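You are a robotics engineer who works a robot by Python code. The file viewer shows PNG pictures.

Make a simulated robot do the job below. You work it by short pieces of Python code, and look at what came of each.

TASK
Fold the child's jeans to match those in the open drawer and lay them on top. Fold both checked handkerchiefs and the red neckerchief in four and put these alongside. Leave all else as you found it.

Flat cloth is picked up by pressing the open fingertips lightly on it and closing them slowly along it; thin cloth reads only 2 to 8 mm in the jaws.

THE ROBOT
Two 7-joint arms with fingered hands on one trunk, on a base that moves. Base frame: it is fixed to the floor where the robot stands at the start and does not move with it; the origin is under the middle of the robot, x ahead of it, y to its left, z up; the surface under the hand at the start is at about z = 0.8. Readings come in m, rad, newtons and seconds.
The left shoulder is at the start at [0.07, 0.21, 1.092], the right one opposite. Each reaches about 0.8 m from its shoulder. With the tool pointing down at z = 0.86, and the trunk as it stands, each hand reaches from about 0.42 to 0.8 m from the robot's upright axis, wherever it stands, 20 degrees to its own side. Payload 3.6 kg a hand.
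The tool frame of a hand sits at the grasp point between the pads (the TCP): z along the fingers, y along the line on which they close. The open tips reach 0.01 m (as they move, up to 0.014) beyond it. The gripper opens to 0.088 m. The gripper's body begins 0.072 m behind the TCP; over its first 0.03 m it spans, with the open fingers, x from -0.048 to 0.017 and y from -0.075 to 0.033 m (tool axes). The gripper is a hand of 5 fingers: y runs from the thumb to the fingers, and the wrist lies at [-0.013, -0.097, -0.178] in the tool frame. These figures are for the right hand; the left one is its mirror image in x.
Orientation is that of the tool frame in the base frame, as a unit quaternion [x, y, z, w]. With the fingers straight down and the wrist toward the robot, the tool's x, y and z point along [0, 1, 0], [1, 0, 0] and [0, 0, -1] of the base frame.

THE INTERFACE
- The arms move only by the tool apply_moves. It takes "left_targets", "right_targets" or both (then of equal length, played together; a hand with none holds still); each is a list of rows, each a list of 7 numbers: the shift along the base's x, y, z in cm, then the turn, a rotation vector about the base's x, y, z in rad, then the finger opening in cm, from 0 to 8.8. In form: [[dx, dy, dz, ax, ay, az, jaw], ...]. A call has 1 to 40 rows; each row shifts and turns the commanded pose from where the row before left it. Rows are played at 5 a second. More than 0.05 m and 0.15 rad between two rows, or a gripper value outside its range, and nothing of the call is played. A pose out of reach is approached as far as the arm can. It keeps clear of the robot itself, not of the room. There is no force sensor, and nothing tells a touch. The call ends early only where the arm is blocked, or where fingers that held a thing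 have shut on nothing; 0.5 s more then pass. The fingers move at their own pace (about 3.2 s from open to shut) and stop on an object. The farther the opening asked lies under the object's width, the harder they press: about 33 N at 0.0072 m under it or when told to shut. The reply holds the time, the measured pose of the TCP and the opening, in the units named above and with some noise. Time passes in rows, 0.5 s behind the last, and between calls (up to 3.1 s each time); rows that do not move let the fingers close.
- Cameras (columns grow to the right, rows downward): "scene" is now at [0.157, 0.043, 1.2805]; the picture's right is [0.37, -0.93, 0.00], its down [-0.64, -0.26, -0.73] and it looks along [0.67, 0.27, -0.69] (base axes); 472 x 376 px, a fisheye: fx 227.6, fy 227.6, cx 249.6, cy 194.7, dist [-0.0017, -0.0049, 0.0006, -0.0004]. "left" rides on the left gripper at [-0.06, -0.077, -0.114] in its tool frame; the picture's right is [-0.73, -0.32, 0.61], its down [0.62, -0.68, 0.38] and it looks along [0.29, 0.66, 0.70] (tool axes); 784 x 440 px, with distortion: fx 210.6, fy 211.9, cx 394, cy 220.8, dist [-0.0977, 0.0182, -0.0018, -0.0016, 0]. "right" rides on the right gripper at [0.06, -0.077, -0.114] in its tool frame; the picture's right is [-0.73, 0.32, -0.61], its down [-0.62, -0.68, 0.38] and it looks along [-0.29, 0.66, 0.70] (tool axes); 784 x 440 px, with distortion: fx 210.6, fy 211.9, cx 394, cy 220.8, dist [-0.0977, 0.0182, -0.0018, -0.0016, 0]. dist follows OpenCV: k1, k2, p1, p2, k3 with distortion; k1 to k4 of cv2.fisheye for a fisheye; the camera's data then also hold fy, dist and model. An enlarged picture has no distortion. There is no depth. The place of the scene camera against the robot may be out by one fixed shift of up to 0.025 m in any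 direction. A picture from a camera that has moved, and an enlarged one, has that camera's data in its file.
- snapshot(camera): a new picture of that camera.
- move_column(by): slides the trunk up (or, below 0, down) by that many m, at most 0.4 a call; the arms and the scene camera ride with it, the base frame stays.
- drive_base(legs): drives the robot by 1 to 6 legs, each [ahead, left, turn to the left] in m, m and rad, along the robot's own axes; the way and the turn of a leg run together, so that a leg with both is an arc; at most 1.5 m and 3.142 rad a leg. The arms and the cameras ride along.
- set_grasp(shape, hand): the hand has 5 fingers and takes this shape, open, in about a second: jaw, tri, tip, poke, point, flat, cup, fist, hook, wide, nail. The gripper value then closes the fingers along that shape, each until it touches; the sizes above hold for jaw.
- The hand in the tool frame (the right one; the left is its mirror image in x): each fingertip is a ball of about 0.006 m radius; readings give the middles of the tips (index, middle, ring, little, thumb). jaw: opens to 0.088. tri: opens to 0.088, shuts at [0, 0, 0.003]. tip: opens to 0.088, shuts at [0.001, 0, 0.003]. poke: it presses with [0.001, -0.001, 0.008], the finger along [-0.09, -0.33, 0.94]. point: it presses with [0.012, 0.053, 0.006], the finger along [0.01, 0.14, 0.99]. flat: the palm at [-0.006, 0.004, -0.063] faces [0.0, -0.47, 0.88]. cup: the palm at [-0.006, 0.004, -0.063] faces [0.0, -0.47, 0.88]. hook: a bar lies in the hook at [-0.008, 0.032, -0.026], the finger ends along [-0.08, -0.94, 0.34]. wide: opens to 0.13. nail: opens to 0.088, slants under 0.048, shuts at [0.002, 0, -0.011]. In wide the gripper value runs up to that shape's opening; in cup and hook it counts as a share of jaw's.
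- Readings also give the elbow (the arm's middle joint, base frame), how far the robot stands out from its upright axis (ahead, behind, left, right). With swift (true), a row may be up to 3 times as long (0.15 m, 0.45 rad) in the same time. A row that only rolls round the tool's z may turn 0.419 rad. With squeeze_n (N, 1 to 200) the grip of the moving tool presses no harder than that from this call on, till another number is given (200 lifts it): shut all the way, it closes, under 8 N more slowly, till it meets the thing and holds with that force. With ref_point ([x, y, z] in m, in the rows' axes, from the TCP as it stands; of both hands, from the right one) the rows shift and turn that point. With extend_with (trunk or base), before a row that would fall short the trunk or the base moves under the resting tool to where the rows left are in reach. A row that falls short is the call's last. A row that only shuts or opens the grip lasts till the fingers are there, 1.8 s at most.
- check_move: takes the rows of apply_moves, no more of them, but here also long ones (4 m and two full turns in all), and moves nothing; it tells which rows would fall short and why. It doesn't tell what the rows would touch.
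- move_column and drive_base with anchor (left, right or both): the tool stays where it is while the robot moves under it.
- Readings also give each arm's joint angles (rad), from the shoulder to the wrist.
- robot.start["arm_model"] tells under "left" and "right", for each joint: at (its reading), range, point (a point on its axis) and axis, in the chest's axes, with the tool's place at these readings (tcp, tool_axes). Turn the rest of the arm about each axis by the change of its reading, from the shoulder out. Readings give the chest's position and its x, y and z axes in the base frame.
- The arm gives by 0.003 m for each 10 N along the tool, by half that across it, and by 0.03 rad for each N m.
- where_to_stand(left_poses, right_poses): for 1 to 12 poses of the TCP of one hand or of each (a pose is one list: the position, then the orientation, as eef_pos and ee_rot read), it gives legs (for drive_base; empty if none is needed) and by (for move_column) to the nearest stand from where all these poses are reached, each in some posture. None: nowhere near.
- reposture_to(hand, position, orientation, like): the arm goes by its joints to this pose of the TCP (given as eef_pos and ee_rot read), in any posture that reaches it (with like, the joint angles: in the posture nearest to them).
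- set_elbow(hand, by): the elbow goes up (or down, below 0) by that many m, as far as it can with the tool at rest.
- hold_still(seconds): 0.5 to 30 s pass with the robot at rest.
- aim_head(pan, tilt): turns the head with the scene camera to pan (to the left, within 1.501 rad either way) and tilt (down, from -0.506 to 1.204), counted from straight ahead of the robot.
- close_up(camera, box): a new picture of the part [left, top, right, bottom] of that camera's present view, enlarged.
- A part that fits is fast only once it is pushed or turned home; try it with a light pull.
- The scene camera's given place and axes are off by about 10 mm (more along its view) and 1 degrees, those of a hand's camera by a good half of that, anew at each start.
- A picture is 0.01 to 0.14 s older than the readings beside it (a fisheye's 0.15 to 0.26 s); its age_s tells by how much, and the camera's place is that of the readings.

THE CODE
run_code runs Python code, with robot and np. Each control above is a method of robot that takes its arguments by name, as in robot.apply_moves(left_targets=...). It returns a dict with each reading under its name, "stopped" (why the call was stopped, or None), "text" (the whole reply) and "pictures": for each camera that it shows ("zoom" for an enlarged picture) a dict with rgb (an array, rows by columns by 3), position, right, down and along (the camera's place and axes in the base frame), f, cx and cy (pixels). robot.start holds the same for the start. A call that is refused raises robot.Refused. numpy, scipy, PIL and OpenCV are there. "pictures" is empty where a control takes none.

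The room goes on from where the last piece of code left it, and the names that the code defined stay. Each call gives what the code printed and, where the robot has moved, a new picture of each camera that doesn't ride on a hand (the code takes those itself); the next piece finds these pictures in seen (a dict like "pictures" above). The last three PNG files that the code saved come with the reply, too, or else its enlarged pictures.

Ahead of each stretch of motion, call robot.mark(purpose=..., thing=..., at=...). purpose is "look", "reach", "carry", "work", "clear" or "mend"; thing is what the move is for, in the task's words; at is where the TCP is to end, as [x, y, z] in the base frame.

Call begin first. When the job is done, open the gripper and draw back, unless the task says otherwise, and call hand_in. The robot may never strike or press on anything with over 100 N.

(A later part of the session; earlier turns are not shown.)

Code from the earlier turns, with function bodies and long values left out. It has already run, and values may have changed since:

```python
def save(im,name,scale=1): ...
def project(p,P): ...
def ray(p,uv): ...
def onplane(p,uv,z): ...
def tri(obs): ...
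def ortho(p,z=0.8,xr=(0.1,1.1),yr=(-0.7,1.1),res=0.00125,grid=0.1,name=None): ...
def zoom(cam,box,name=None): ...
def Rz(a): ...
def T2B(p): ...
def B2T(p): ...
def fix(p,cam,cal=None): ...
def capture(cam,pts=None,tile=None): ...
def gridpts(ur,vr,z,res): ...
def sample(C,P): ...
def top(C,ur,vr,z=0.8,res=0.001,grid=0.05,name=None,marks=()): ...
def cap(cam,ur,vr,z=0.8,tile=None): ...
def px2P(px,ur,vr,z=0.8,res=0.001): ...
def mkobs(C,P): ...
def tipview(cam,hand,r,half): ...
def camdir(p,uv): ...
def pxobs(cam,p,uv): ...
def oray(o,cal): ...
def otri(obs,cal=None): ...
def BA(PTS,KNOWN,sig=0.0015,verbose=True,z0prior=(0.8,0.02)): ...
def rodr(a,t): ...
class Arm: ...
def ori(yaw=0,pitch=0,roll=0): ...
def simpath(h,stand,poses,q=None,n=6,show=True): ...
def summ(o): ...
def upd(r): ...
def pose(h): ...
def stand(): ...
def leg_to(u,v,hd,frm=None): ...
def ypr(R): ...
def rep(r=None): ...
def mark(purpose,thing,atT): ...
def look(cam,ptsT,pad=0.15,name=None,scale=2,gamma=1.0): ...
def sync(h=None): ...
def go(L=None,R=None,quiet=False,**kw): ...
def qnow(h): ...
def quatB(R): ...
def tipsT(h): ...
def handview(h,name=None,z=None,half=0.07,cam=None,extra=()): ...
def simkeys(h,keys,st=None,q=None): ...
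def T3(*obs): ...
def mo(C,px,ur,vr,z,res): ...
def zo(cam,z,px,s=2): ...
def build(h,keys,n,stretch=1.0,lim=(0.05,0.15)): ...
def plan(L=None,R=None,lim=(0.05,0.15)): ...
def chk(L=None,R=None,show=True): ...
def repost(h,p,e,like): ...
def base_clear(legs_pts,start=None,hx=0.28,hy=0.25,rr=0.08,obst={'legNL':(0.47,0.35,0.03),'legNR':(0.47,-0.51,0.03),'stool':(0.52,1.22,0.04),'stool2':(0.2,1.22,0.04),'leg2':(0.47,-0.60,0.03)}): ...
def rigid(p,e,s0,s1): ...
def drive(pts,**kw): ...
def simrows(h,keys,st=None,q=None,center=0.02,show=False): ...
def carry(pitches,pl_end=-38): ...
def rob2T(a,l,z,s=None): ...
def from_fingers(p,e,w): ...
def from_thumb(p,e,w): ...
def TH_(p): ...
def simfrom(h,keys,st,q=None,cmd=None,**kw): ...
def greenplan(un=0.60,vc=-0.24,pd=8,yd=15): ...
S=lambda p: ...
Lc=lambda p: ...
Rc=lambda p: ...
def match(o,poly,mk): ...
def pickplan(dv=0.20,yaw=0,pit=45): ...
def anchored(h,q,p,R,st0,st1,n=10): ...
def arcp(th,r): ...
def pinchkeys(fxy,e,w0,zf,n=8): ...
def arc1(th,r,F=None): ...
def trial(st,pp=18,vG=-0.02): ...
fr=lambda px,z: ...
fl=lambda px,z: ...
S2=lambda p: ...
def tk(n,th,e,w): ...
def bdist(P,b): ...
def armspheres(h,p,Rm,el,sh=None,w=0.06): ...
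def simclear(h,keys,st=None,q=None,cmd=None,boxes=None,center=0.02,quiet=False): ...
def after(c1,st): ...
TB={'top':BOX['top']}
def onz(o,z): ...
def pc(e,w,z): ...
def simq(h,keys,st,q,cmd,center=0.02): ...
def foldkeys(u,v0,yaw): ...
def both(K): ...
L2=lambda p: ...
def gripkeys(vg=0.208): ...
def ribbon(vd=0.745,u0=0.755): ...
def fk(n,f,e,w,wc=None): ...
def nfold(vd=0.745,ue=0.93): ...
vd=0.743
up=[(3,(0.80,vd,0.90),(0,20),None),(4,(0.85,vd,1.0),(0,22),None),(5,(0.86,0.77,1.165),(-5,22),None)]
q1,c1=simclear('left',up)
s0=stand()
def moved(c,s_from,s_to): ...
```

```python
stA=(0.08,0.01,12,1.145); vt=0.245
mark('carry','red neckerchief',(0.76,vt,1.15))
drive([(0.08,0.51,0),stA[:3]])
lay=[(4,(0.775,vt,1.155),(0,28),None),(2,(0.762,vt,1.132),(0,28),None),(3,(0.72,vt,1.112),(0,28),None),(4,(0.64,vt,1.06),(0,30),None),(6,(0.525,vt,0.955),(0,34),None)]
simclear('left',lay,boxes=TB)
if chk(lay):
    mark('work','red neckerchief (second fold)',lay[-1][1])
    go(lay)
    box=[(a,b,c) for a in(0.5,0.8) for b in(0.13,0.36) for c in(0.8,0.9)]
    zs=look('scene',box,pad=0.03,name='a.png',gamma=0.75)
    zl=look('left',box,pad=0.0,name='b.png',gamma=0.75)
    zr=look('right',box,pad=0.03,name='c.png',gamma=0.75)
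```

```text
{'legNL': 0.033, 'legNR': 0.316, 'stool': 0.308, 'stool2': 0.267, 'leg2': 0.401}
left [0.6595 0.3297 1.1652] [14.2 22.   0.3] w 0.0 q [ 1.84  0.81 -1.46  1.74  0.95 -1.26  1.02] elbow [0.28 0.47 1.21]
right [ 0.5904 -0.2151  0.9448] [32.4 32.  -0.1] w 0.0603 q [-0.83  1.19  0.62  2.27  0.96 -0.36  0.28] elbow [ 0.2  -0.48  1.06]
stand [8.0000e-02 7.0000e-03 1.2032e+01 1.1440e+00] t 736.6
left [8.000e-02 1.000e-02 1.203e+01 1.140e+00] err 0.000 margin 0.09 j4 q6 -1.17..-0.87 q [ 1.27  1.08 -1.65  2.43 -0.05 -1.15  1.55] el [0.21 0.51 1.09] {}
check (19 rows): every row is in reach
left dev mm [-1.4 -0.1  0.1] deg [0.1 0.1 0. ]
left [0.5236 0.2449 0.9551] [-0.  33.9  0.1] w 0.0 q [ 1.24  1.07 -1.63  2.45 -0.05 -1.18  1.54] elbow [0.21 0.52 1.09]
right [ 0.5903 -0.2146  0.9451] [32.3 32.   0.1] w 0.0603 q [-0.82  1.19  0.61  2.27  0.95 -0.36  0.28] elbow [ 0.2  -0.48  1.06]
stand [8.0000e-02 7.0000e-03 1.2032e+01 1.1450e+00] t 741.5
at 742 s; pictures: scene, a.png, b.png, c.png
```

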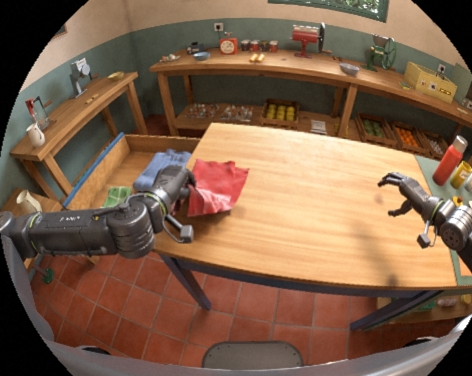

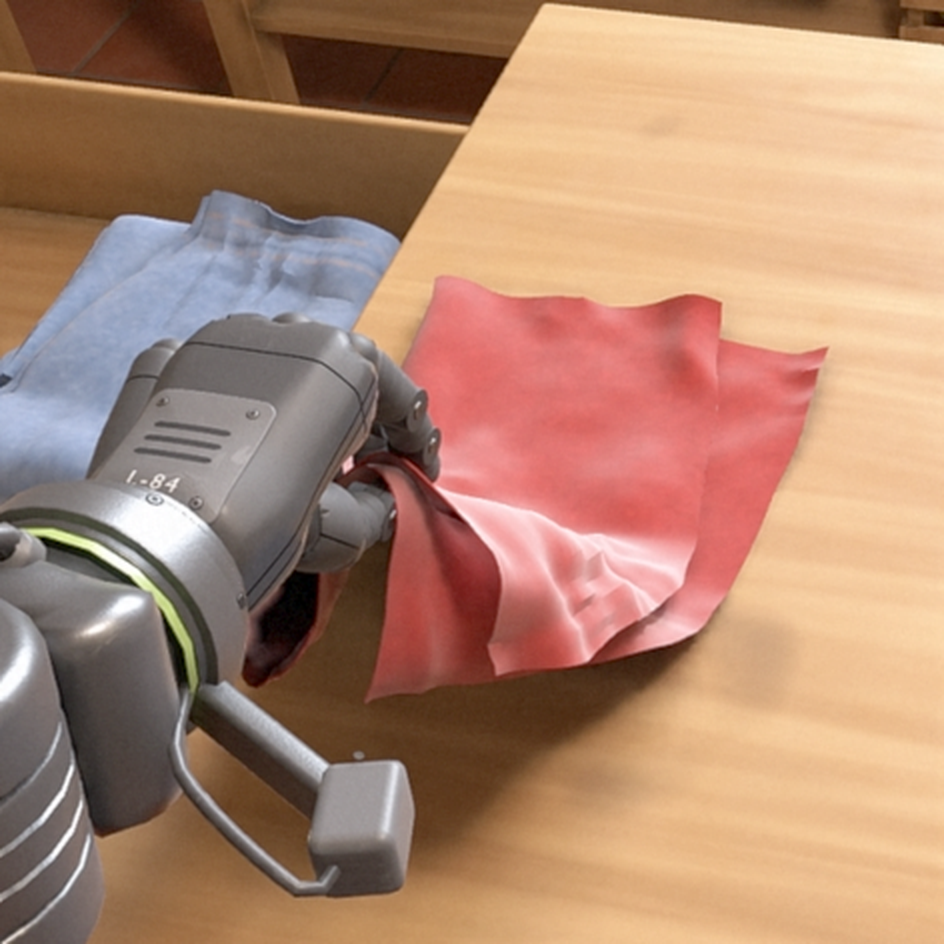

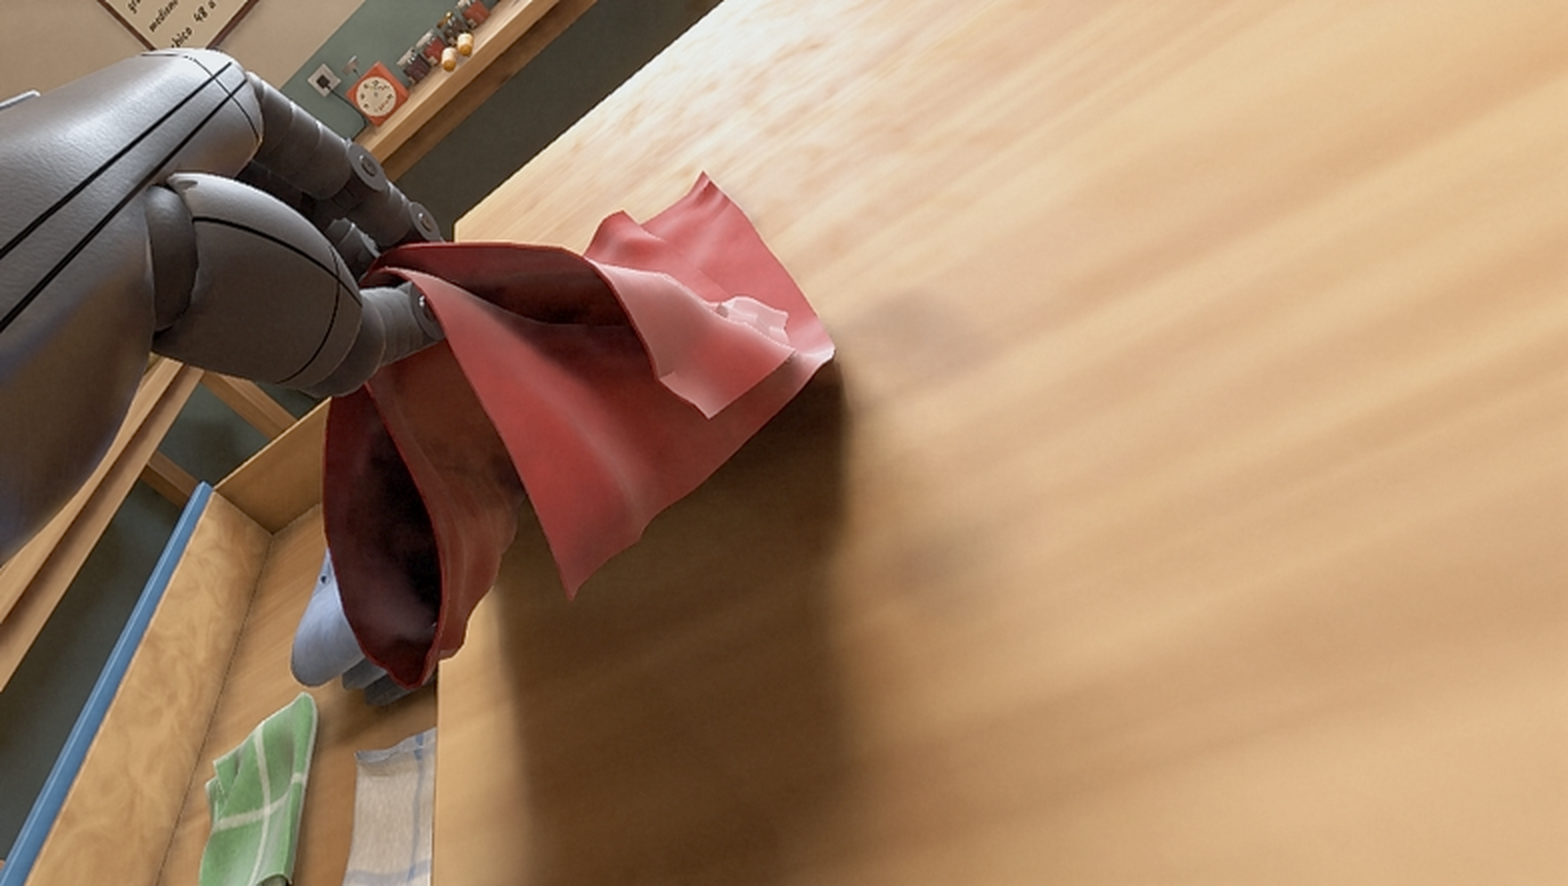

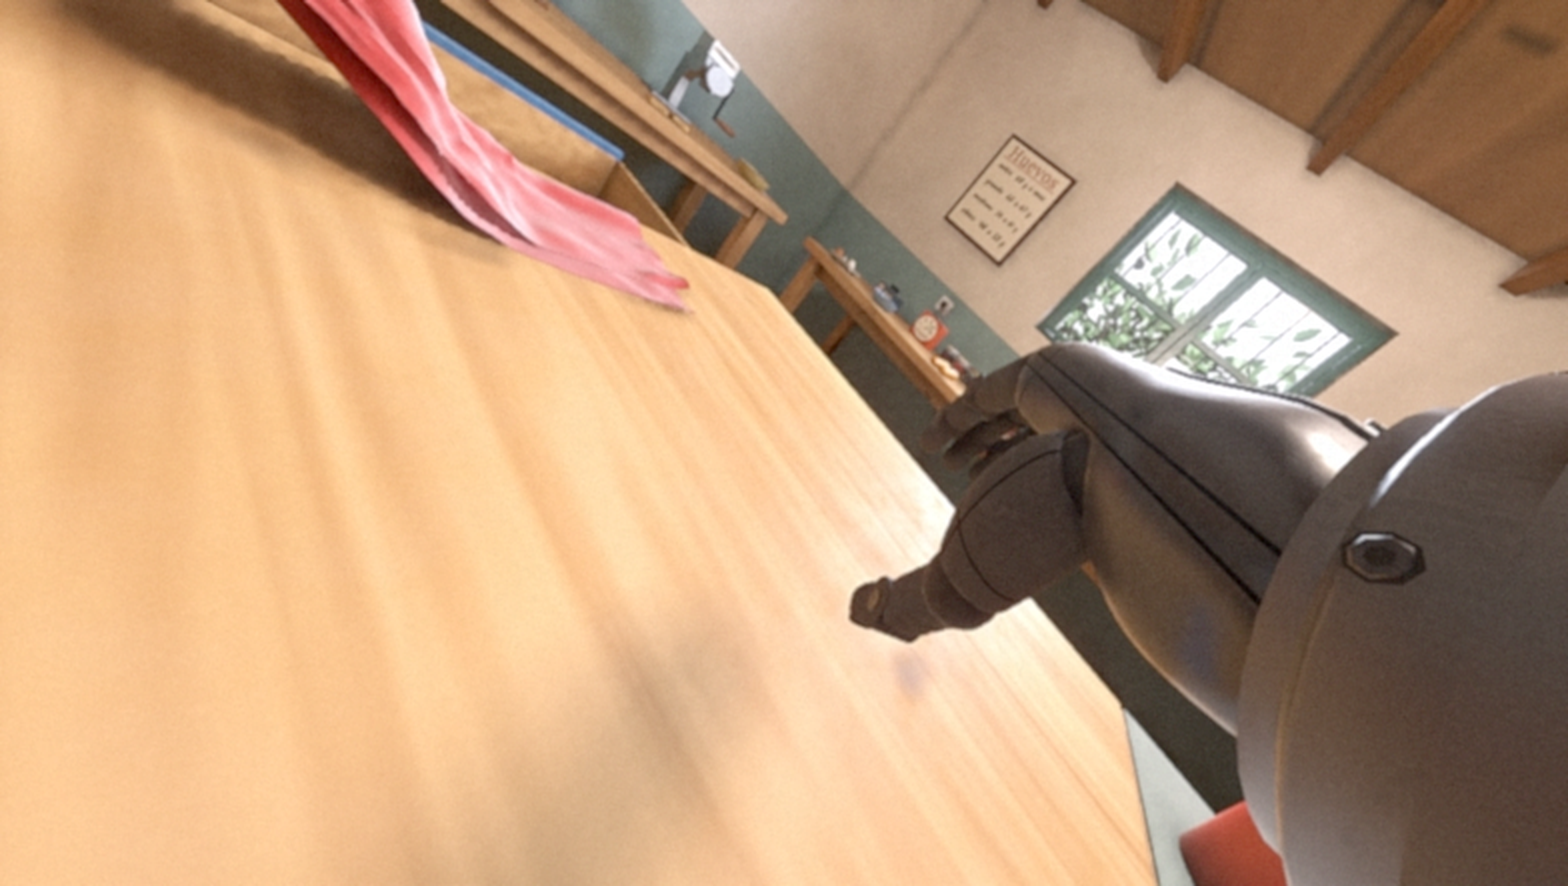

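```python
print('A',T3(S((722,302)),Lc((622,211)),Rc((688,287))))
print('D',T3(S((828,346)),Lc((703,171)),Rc((688,310))))
for n,p,z in [('spine far',(440,276),0.82),('spine',(403,362),0.815),('far hem',(590,298),0.808),('Them1',(718,400),0.807),('Them2',(700,520),0.807),('Them3',(685,585),0.81),('Bhem1',(790,470),0.803),('Bhem2',(730,595),0.803)]: print(n,onz(S(p),z))
print('B',T3(S((365,702)),Lc((572,601))),'C',T3(S((497,674)),Lc((710,417))))
I=top(fix(zs,'scene'),(0.55,0.85),(0.10,0.40),z=0.805,res=0.0004,name='a.png')
```

```text
A (array([0.781, 0.215, 0.813]), array([1.1, 0.7, 1.3]))
D (array([0.758, 0.16 , 0.812]), array([3.4, 1.4, 4.4]))
spine far [0.767 0.349 0.82 ]
spine [0.712 0.347 0.815]
far hem [0.779 0.279 0.808]
Them1 [0.723 0.202 0.807]
Them2 [0.651 0.191 0.807]
Them3 [0.613 0.188 0.81 ]
Bhem1 [0.691 0.161 0.803]
Bhem2 [0.617 0.17  0.803]
B (array([0.466, 0.24 , 0.919]), array([0.1, 0.1])) C (array([0.484, 0.205, 0.918]), array([0.3, 0.3]))
Traceback (most recent call last):
  File "code318", line 5, in <module>
    I=top(fix(zs,'scene'),(0.55,0.85),(0.10,0.40),z=0.805,res=0.0004,name='a.png')
  File "code6", line 50, in top
    I=Image.fromarray(sample(C,gridpts(ur,vr,z,res))); d=ImageDraw.Draw(I,'RGBA')
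                      ~~~~~~^^^^^^^^^^^^^^^^^^^^^^^^
  File "code6", line 40, in sample
    for k,p in enumerate([C['full']]+C['tiles']):
                          ~^^^^^^^^
KeyError: 'full'
at 742 s; pictures: none, as the robot has not moved
```

```python
for yw,pt in [(35,10),(35,20),(35,30),(45,25),(25,25)]:
    e=(yw,pt)
    K=[(6,(0.70,0.10,0.90),e,0.01),(4,(0.745,0.235,0.845),e,0.004),(2,(0.745,0.24,0.815),e,0.004),(5,(0.73,0.183,0.815),e,0.004)]
    print(e,end=' '); simclear('right',K,boxes=TB)
print(tipsT('left').round(3))
```

```text
(35, 10) right [8.000e-02 1.000e-02 1.203e+01 1.150e+00] err 0.000 margin 0.15 j2 q6 -1.19..-0.44 q [ 0.99  0.07 -1.04  0.98  0.49 -0.83  0.48] el [ 0.45 -0.13  0.99] {'top': (0.033, 'thumb', 15)}
(35, 20) right [8.000e-02 1.000e-02 1.203e+01 1.150e+00] err 0.000 margin 0.25 j4 q6 -1.04..-0.42 q [ 0.85  0.1  -0.95  1.11  0.26 -0.71  0.55] el [ 0.43 -0.14  0.96] {'top': (0.029, 'thumb', 16)}
(35, 30) right [8.000e-02 1.000e-02 1.203e+01 1.150e+00] err 0.000 margin 0.25 j4 q6 -0.87..-0.41 q [ 0.72  0.1  -0.84  1.17  0.02 -0.55  0.61] el [ 0.4  -0.15  0.93] {'top': (0.024, 'thumb', 16)}
(45, 25) right [8.000e-02 1.000e-02 1.203e+01 1.150e+00] err 0.000 margin 0.26 j4 q6 -0.83..-0.39 q [ 0.83  0.15 -0.93  1.1   0.5  -0.52  0.24] el [ 0.43 -0.16  0.95] {'top': (0.027, 'thumb', 22)}
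(25, 25) right [8.000e-02 1.000e-02 1.203e+01 1.150e+00] err 0.000 margin 0.23 j2 q6 -1.10..-0.44 q [ 0.78  0.05 -0.91  1.14 -0.11 -0.77  0.84] el [ 0.41 -0.13  0.94] {'top': (0.027, 'thumb', 22)}
[[0.53  0.239 0.955]
 [0.529 0.255 0.956]
 [0.523 0.268 0.955]
 [0.52  0.281 0.965]
 [0.522 0.245 0.953]]
at 742 s; pictures: none, as the robot has not moved
```

```python
e=(35,4); w=0.013
K=[(6,(0.69,0.06,0.905),(34,18),0.03),(5,(0.745,0.235,0.85),(35,7),w),(2,(0.745,0.245,0.822),e,w),(2,(0.745,0.245,0.811),e,w),(4,(0.738,0.215,0.811),e,w)]
simclear('right',K,boxes=TB)
if chk(None,K):
    mark('mend','red neckerchief (align the layers)',K[-1][1])
    go(None,K); print(tipsT('right').round(4))
    box=[(a,b,0.8) for a in(0.58,0.82) for b in(0.11,0.37)]
    zs=look('scene',box,pad=0.03,name='a.png',gamma=0.75)
    zl=look('left',[(a,b,0.8) for a in(0.62,0.82) for b in(0.11,0.26)],pad=0.05,name='b.png',gamma=0.75)
    zr=look('right',[(a,b,0.8) for a in(0.68,0.80) for b in(0.13,0.28)],pad=0.03,name='c.png',gamma=0.75)
```

```text
right [8.000e-02 1.000e-02 1.203e+01 1.150e+00] err 0.025 margin 0.02 j2 q6 -1.08..-0.43 q [ 1.39 -0.16 -2.04  0.52  1.52 -0.53  0.51] el [ 0.46 -0.05  1.08] {'top': (0.03, 'little', 21)}
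check (22 rows): right hand would fall short: row 15, 17 (row 15: the arm is stretched; short by 0.004 m and 0.0 rad; another posture of the arm reaches the last pose; with extend_with the robot looks for a place from which the rows are in reach)
at 742 s; pictures: scene
```

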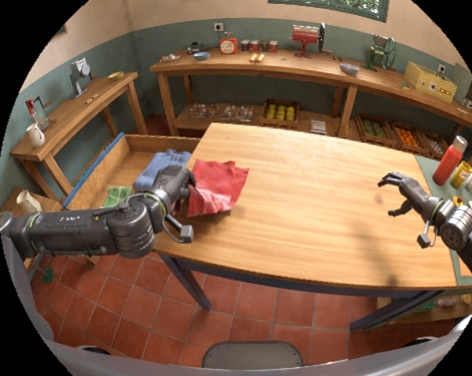

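```python
e=(33,13); w=0.003
K=[(6,(0.68,0.06,0.905),(33,22),0.03),(5,(0.745,0.23,0.85),(33,15),w),tk(2,(0.742,0.238,0.820),e,w),tk(2,(0.742,0.238,0.8075),e,w),tk(4,(0.735,0.208,0.8075),e,w)]
simclear('right',K,boxes=TB)
if chk(None,K):
    mark('mend','red neckerchief (align the layers)',K[-1][1])
    go(None,K); print(tipsT('right').round(4))
    box=[(a,b,0.8) for a in(0.58,0.82) for b in(0.11,0.37)]
    zs=look('scene',box,pad=0.03,name='a.png',gamma=0.75)
    zl=look('left',[(a,b,0.8) for a in(0.62,0.82) for b in(0.11,0.26)],pad=0.05,name='b.png',gamma=0.75)
    zr=look('right',[(a,b,0.8) for a in(0.68,0.80) for b in(0.13,0.28)],pad=0.03,name='c.png',gamma=0.75)
```

```text
right [8.000e-02 1.000e-02 1.203e+01 1.150e+00] err 0.000 margin 0.15 j2 q6 -1.05..-0.43 q [ 0.99 -0.07 -0.96  0.79  0.36 -0.73  0.49] el [ 0.44 -0.09  0.99] {'top': (0.028, 'thumb', 17)}
check (22 rows): every row is in reach
right dev mm [-1.8  1.2  1. ] deg [ 0.1 -0.1  0.2]
left [0.5232 0.2464 0.955 ] [-0.  33.9  0. ] w 0.0 q [ 1.24  1.08 -1.63  2.45 -0.05 -1.18  1.54] elbow [0.21 0.52 1.09]
right [0.739  0.2129 0.8121] [33.2 13.1  0. ] w 0.0039 q [ 1.07  0.03 -1.23  0.89  0.48 -0.72  0.68] elbow [ 0.46 -0.1   1.01]
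stand [8.0000e-02 7.0000e-03 1.2032e+01 1.1450e+00] t 746.6
[[0.7422 0.2212 0.8114]
 [0.7515 0.21   0.8108]
 [0.7587 0.1976 0.8144]
 [0.7645 0.1876 0.8241]
 [0.7333 0.2092 0.8088]]
at 747 s; pictures: scene, a.png, b.png, c.png
```

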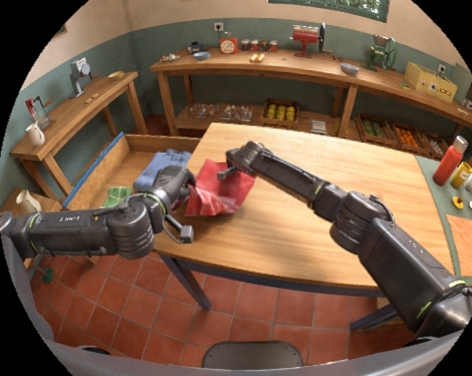

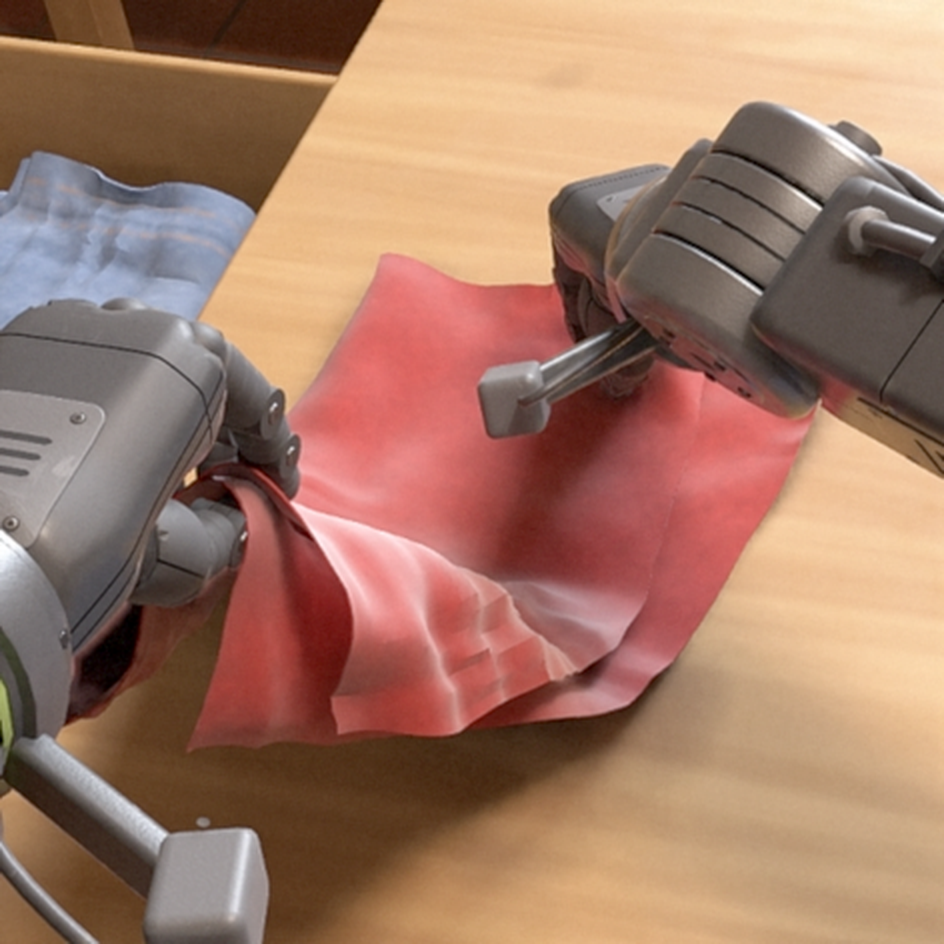

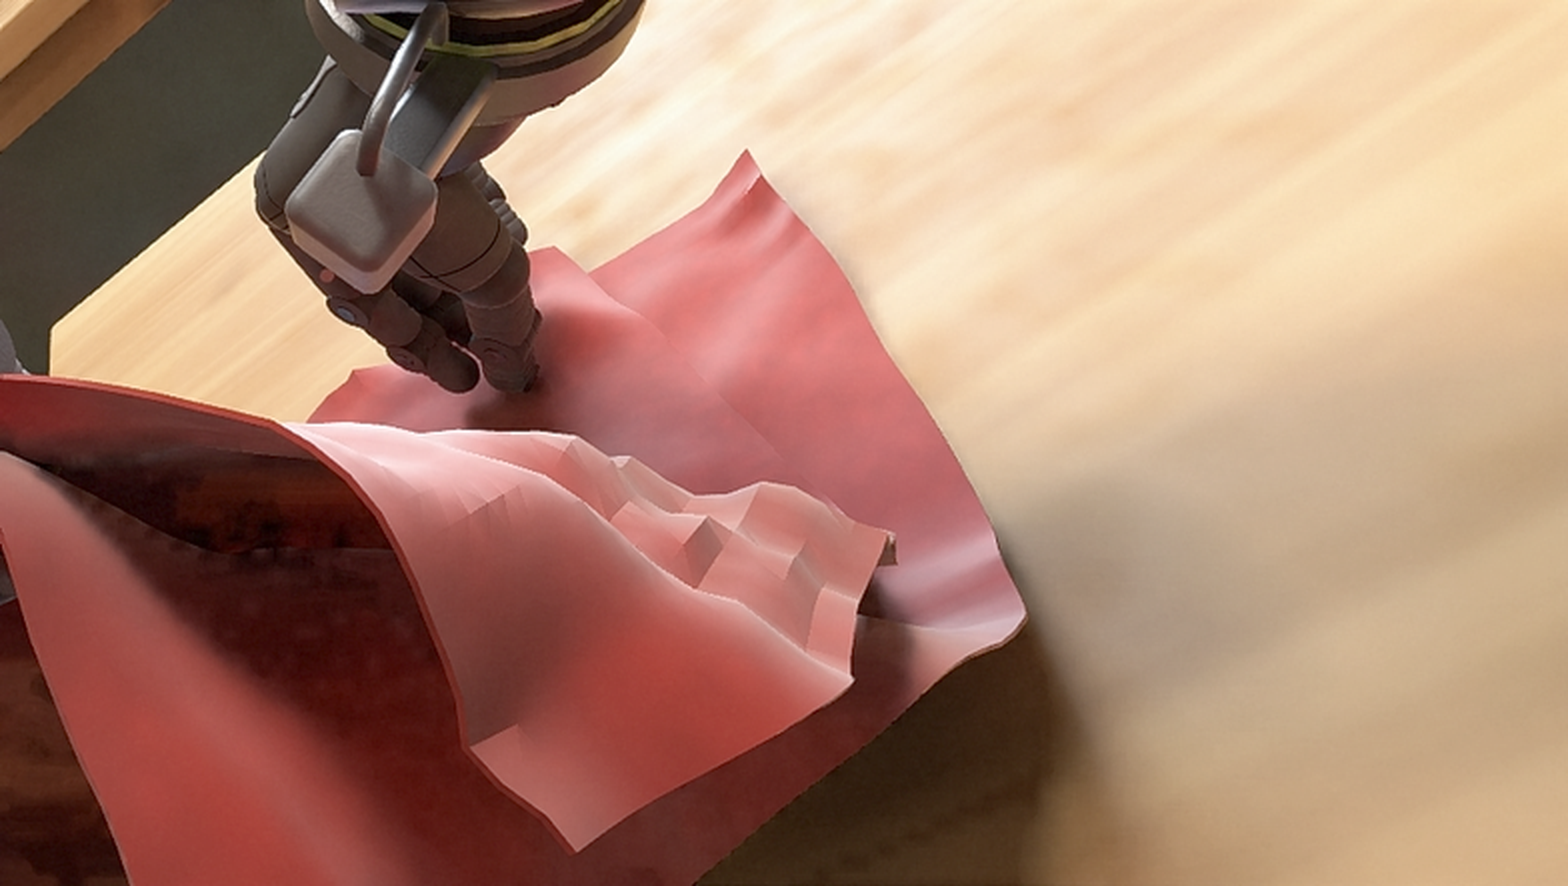

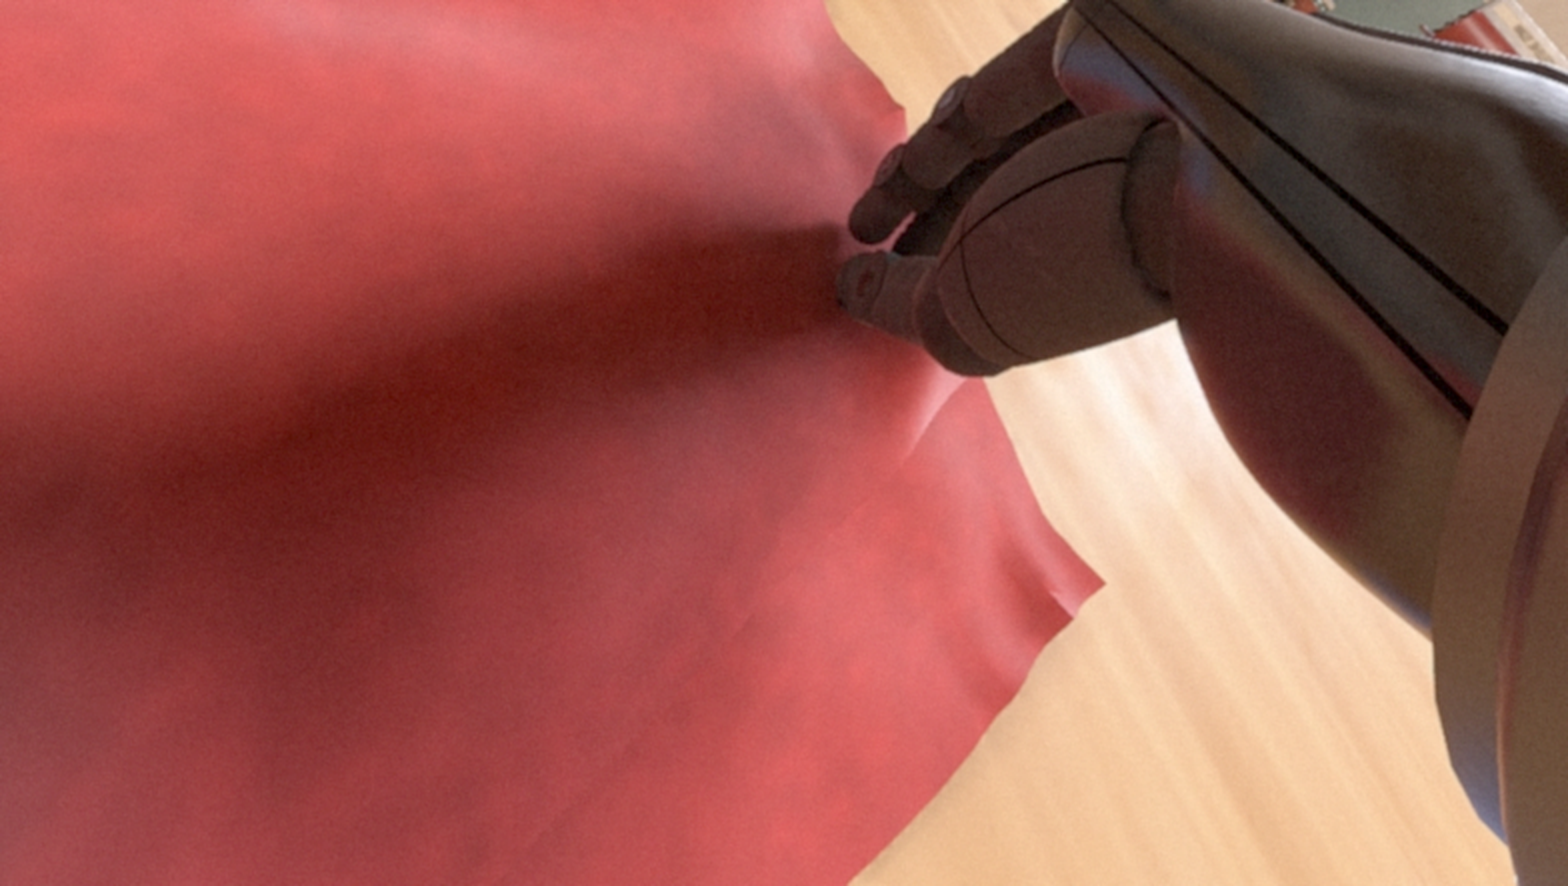

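```python
print('A',onz(Lc((555,247)),0.811),'D',T3(Lc((747,150)),Rc((1105,583))),onz(Rc((1105,583)),0.805))
for n,p,z in [('spine far',(385,254),0.82),('spine',(300,405),0.815),('Them1',(700,390),0.807),('Them2',(668,520),0.807),('Them3',(648,592),0.807),('Them4',(615,645),0.825),('Bhem1',(808,420),0.803),('Bhem2',(740,560),0.803),('Bhem3',(680,660),0.803)]: print(n,onz(S(p),z))
```

```text
A [0.766 0.18  0.811] D (array([0.754, 0.128, 0.807]), array([0.4, 0.4])) [0.755 0.127 0.805]
spine far [0.773 0.316 0.82 ]
spine [0.688 0.321 0.815]
Them1 [0.734 0.177 0.807]
Them2 [0.666 0.174 0.807]
Them3 [0.631 0.173 0.807]
Them4 [0.592 0.173 0.825]
Bhem1 [0.73  0.134 0.803]
Bhem2 [0.656 0.145 0.803]
Bhem3 [0.607 0.156 0.803]
at 747 s; pictures: none, as the robot has not moved
```

```python
K=[(2,(0.739,0.208,0.835),(35,14),0.012),(4,(0.725,0.160,0.865),(45,14),0.045)]
if chk(None,K):
    mark('reach','red neckerchief (top corner)',(0.745,0.19,0.812))
    go(None,K)
    pts=[(a,b,0.805) for a in(0.70,0.79) for b in(0.12,0.24)]
    zs=look('scene',pts,pad=0.1,name='a.png',gamma=0.7)
    zl=look('left',pts,pad=0.05,name='b.png',gamma=0.7)
    zr=look('right',pts,pad=0.03,name='c.png',gamma=0.7)
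```

```text
check (6 rows): every row is in reach
right dev mm [-0.8  0.2 -0.7] deg [-0.1 -0.1 -0.1]
left [0.5236 0.2461 0.9549] [-0.  33.9  0.1] w 0.0 q [ 1.24  1.08 -1.63  2.45 -0.05 -1.18  1.54] elbow [0.21 0.52 1.09]
right [0.7242 0.1602 0.8643] [44.9 14.1 -0.1] w 0.0429 q [ 1.09  0.32 -1.21  1.28  0.74 -0.78  0.43] elbow [ 0.47 -0.19  1.01]
stand [8.0000e-02 7.0000e-03 1.2032e+01 1.1450e+00] t 749.2
at 749 s; pictures: scene, a.png, b.png, c.png
```

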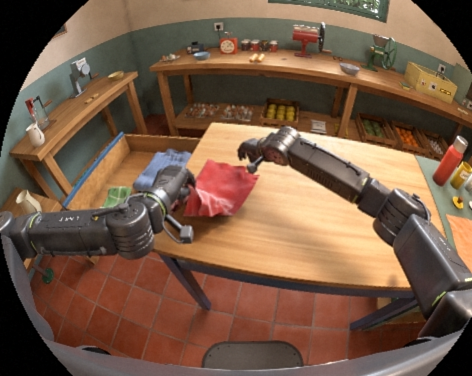

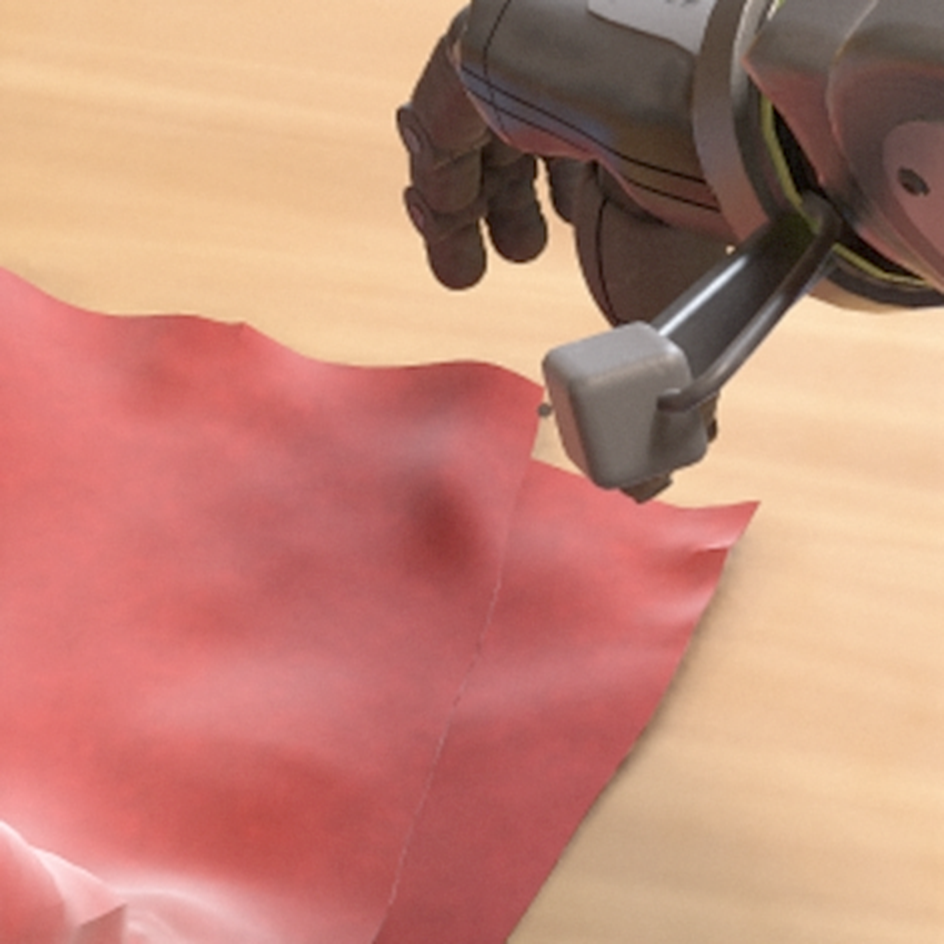

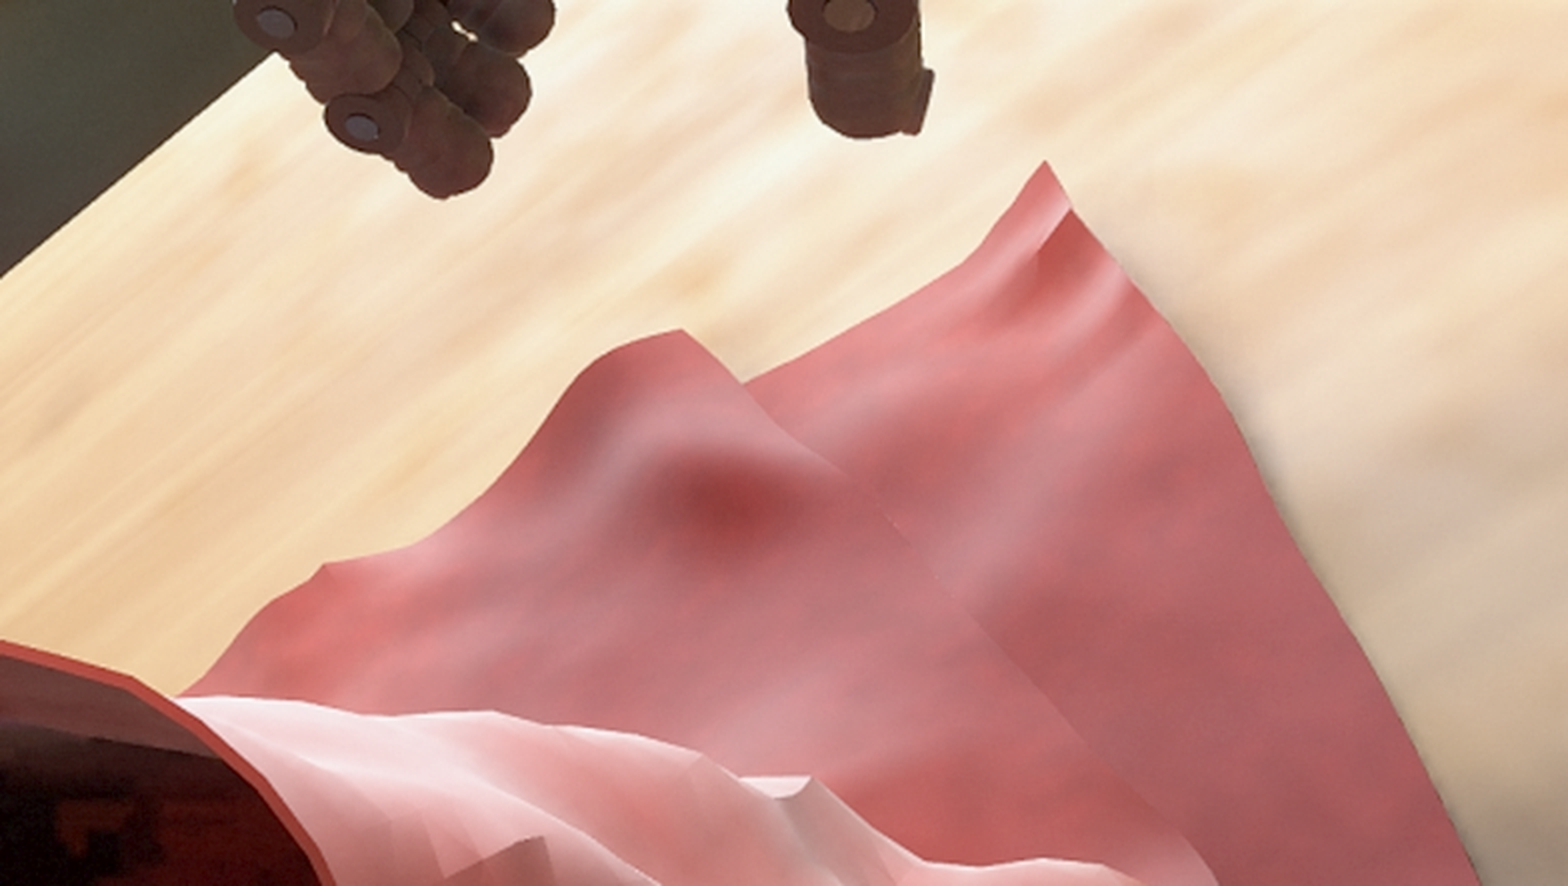

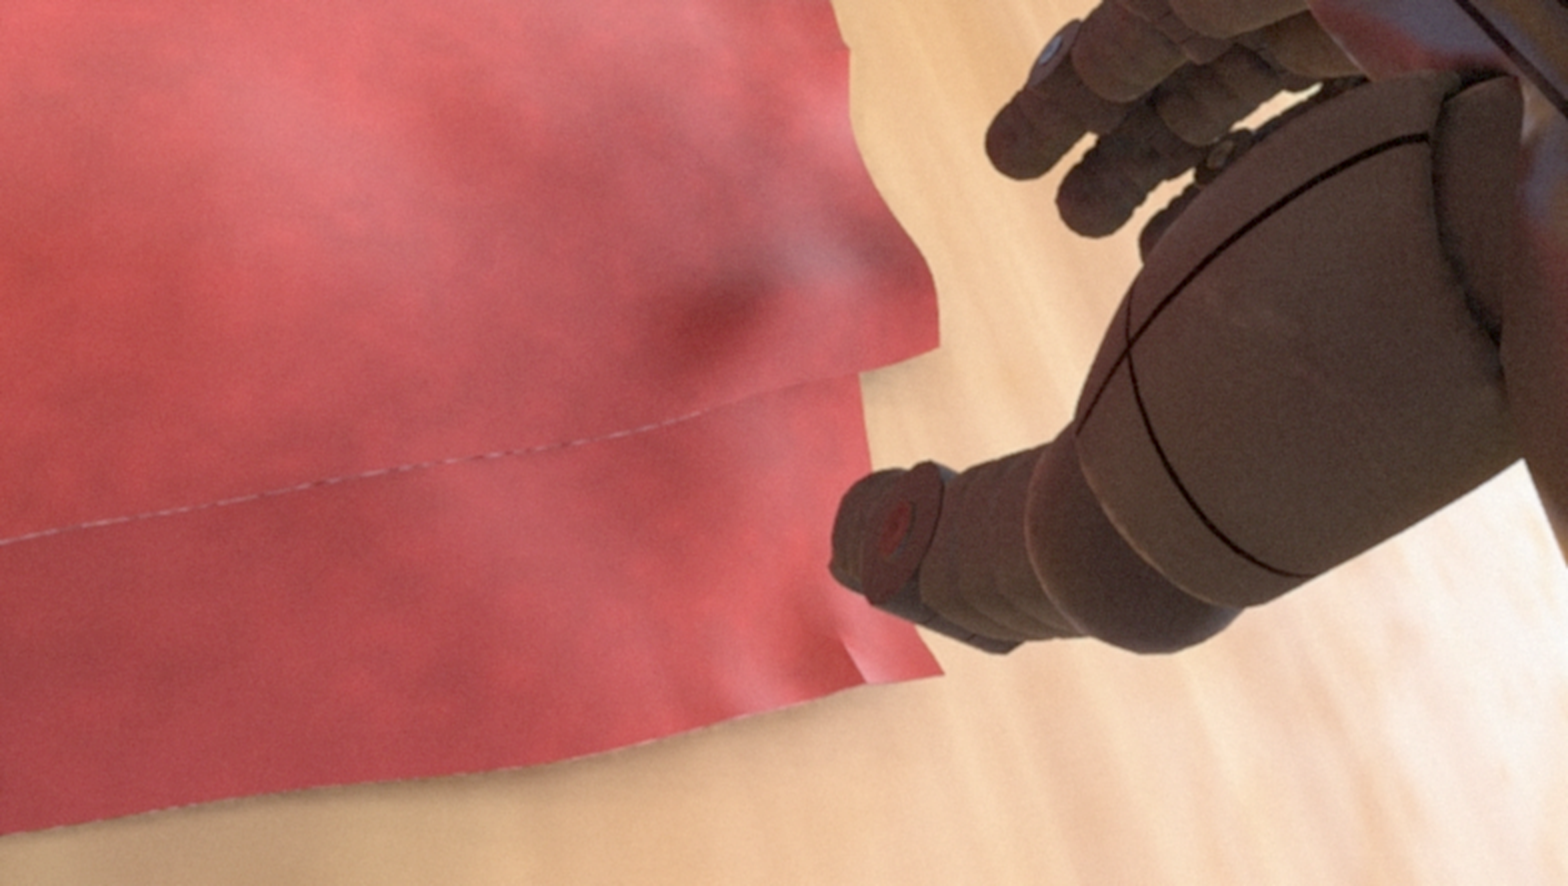

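```python
print('A',T3(S((543,388)),Lc((681,329)),Rc((940,347))))
print('cross',T3(S((531,457)),Lc((745,383)),Rc((859,373))))
print('D',T3(S((760,501)),Lc((1045,160)),Rc((944,674))))
lp=[(681,329),(640,339),(600,355),(570,380),(530,440),(480,500),(410,547),(325,563),(270,600),(220,660)]
for p in [(938,300),(925,260),(900,222),(875,185),(855,135),(849,50)]: print(p,match(Rc(p),lp,Lc))
lp=[(745,383),(800,440),(880,505),(960,600),(1060,710),(1190,850)]
for p in [(800,385),(700,413),(550,448),(350,477)]: print('open',p,match(Rc(p),lp,Lc))
```

```text
A (array([0.768, 0.174, 0.808]), array([0.6, 0.1, 0.6]))
cross (array([0.751, 0.173, 0.804]), array([0.5, 0.5, 1. ]))
D (array([0.743, 0.123, 0.809]), array([0.9, 0.4, 1. ]))
(938, 300) (array([0.77 , 0.183, 0.811]), array([0.1, 0.1]))
(925, 260) (array([0.77 , 0.191, 0.812]), array([0., 0.]))
(900, 222) (array([0.774, 0.202, 0.806]), array([0.1, 0.1]))
(875, 185) (array([0.776, 0.213, 0.802]), array([0.1, 0.1]))
(855, 135) (array([0.776, 0.225, 0.802]), array([0.1, 0.1]))
(849, 50) (array([0.776, 0.242, 0.808]), array([0.1, 0.1]))
open (800, 385) (array([0.736, 0.173, 0.808]), array([0.1, 0.1]))
open (700, 413) (array([0.719, 0.172, 0.805]), array([0.1, 0.1]))
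open (550, 448) (array([0.694, 0.172, 0.805]), array([0.2, 0.2]))
open (350, 477) (array([0.67 , 0.173, 0.806]), array([0., 0.]))
at 749 s; pictures: none, as the robot has not moved
```

```python
def pinchA(yw,pt=-1):
    e=(yw,pt); d=np.array([np.cos(np.radians(yw)),np.sin(np.radians(yw)),0])
    th=np.array([0.744,0.181,0.8095])
    return [tk(4,th+[0,0,0.025],e,0.036),tk(2,th,e,0.036),tk(7,th,e,0.003),(3,tuple(th+d*0.008+[-0.008,-0.02,0.03]),e,0.0),(3,tuple(th+d*0.008+[-0.02,-0.05,0.015]),e,0.0)]
pl_=pose('left')[0]
for st in [stand(),(0.12,0.04,20,1.145),(0.12,0.08,20,1.145),(0.12,0.04,26,1.145),(0.13,0.0,28,1.145),(0.10,0.06,26,1.145),(0.12,0.04,20,1.10)]:
    print('--',np.round(st,2),base_clear([st[:3]])[1])
    simclear('left',[(8,tuple(pl_),(0,34),None)],st=st,boxes=TB)
    for yw in (20,30):
        simclear('right',pinchA(yw),st=st,boxes=TB)
```

```text
-- [8.000e-02 1.000e-02 1.203e+01 1.140e+00] {'legNL': 0.157, 'legNR': 0.314, 'stool': 0.923, 'stool2': 0.886, 'leg2': 0.398}
left [8.000e-02 1.000e-02 1.203e+01 1.140e+00] err 0.000 margin 0.08 j4 q6 -1.15..-1.14 q [ 1.22  1.09 -1.61  2.43 -0.05 -1.14  1.53] el [0.2  0.51 1.09] {}
right [8.000e-02 1.000e-02 1.203e+01 1.140e+00] err 0.020 margin 0.11 j2 q6 -0.91..-0.69 q [ 1.54  0.11 -2.08  1.    1.22 -0.72  1.09] el [ 0.49 -0.13  1.12] {'top': (0.029, 'little', 12)}
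right [8.000e-02 1.000e-02 1.203e+01 1.140e+00] err 0.021 margin 0.01 j4 q6 -0.85..-0.66 q [ 1.5   0.15 -2.    0.99  1.28 -0.66  0.82] el [ 0.49 -0.14  1.11] {'top': (0.029, 'little', 10)}
-- [ 0.12  0.04 20.    1.14] {'legNL': 0.125, 'legNR': 0.314, 'stool': 0.869, 'stool2': 0.833, 'leg2': 0.399}
left [ 0.12  0.04 20.    1.14] err 0.000 margin 0.04 j4 q6 -1.29..-1.16 q [ 1.2   0.85 -1.62  2.47 -0.07 -1.29  1.49] el [0.23 0.53 1.06] {}
right [ 0.12  0.04 20.    1.14] err 0.000 margin 0.22 j6 q6 -1.19..-0.83 q [ 1.12  0.56 -1.37  1.52  0.66 -1.16  1.06] el [ 0.54 -0.18  1.03] {'top': (0.029, 'little', 15)}
right [ 0.12  0.04 20.    1.14] err 0.000 margin 0.30 j6 q6 -1.11..-0.84 q [ 1.07  0.58 -1.28  1.51  0.71 -1.09  0.82] el [ 0.53 -0.19  1.02] {'top': (0.029, 'little', 11)}
-- [ 0.12  0.08 20.    1.14] {'legNL': 0.111, 'legNR': 0.315, 'stool': 0.831, 'stool2': 0.793, 'leg2': 0.4}
left [ 0.12  0.08 20.    1.14] err 0.000 margin 0.00 j6 q6 -1.41..-1.17 q [ 0.85  0.66 -1.31  2.46 -0.12 -1.41  1.21] el [0.24 0.53 0.98] {}
right [ 0.12  0.08 20.    1.14] err 0.000 margin 0.24 j6 q6 -1.18..-0.83 q [ 1.1   0.68 -1.35  1.61  0.67 -1.14  1.04] el [ 0.53 -0.18  1.03] {'top': (0.029, 'little', 15)}
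right [ 0.12  0.08 20.    1.14] err 0.000 margin 0.32 j6 q6 -1.10..-0.84 q [ 1.04  0.7  -1.27  1.6   0.74 -1.06  0.8 ] el [ 0.53 -0.18  1.03] {'top': (0.029, 'little', 11)}
-- [ 0.12  0.04 26.    1.14] {'legNL': 0.14, 'legNR': 0.315, 'stool': 0.865, 'stool2': 0.82, 'leg2': 0.399}
left [ 0.12  0.04 26.    1.14] err 0.000 margin 0.08 j4 q6 -1.24..-1.16 q [ 1.23  0.72 -1.63  2.39 -0.03 -1.24  1.46] el [0.22 0.52 1.06] {}
right [ 0.12  0.04 26.    1.14] err 0.000 margin 0.21 j6 q6 -1.21..-0.82 q [ 1.12  0.73 -1.39  1.63  0.67 -1.16  1.15] el [ 0.56 -0.19  1.04] {'top': (0.029, 'little', 18)}
right [ 0.12  0.04 26.    1.14] err 0.000 margin 0.29 j6 q6 -1.12..-0.83 q [ 1.05  0.75 -1.28  1.63  0.71 -1.09  0.9 ] el [ 0.55 -0.19  1.03] {'top': (0.029, 'little', 13)}
-- [ 0.13  0.   28.    1.14] {'legNL': 0.154, 'legNR': 0.314, 'stool': 0.899, 'stool2': 0.856, 'leg2': 0.399}
left [ 0.13  0.   28.    1.14] err 0.000 margin 0.09 j4 q6 -1.14..-1.09 q [ 1.25  0.84 -1.63  2.39 -0.02 -1.09  1.45] el [0.18 0.5  1.07] {}
right [ 0.13  0.   28.    1.14] err 0.000 margin 0.18 j6 q6 -1.23..-0.82 q [ 1.16  0.67 -1.44  1.61  0.66 -1.19  1.22] el [ 0.58 -0.19  1.05] {'top': (0.029, 'little', 18)}
right [ 0.13  0.   28.    1.14] err 0.000 margin 0.26 j6 q6 -1.15..-0.83 q [ 1.08  0.69 -1.32  1.61  0.68 -1.12  0.98] el [ 0.57 -0.2   1.03] {'top': (0.029, 'little', 15)}
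-- [ 0.1   0.06 26.    1.14] {'legNL': 0.15, 'legNR': 0.315, 'stool': 0.852, 'stool2': 0.8, 'leg2': 0.4}
left [ 0.1   0.06 26.    1.14] err 0.000 margin 0.09 j4 q6 -1.27..-1.16 q [ 1.23  0.62 -1.62  2.32 -0.02 -1.27  1.46] el [0.23 0.53 1.06] {}
right [ 0.1   0.06 26.    1.14] err 0.000 margin 0.25 j6 q6 -1.16..-0.82 q [ 1.09  0.76 -1.33  1.59  0.69 -1.12  1.06] el [ 0.53 -0.18  1.04] {'top': (0.029, 'little', 18)}
right [ 0.1   0.06 26.    1.14] err 0.000 margin 0.33 j6 q6 -1.08..-0.83 q [ 1.03  0.78 -1.24  1.58  0.75 -1.04  0.81] el [ 0.53 -0.18  1.03] {'top': (0.029, 'little', 13)}
-- [ 0.12  0.04 20.    1.1 ] {'legNL': 0.125, 'legNR': 0.314, 'stool': 0.869, 'stool2': 0.833, 'leg2': 0.399}
left [ 0.12  0.04 20.    1.1 ] err 0.003 margin 0.00 j4 q6 -1.33..-1.16 q [ 1.36  0.85 -1.6   2.51  0.11 -1.33  1.48] el [0.25 0.53 1.05] {}
right [ 0.12  0.04 20.    1.1 ] err 0.000 margin 0.16 j6 q6 -1.25..-0.84 q [ 1.28  0.59 -1.47  1.58  0.78 -1.19  1.1 ] el [ 0.55 -0.19  1.03] {'top': (0.029, 'little', 15)}
right [ 0.12  0.04 20.    1.1 ] err 0.000 margin 0.24 j6 q6 -1.17..-0.85 q [ 1.19  0.61 -1.34  1.57  0.81 -1.14  0.85] el [ 0.54 -0.19  1.01] {'top': (0.029, 'little', 11)}
at 749 s; pictures: none, as the robot has not moved
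```

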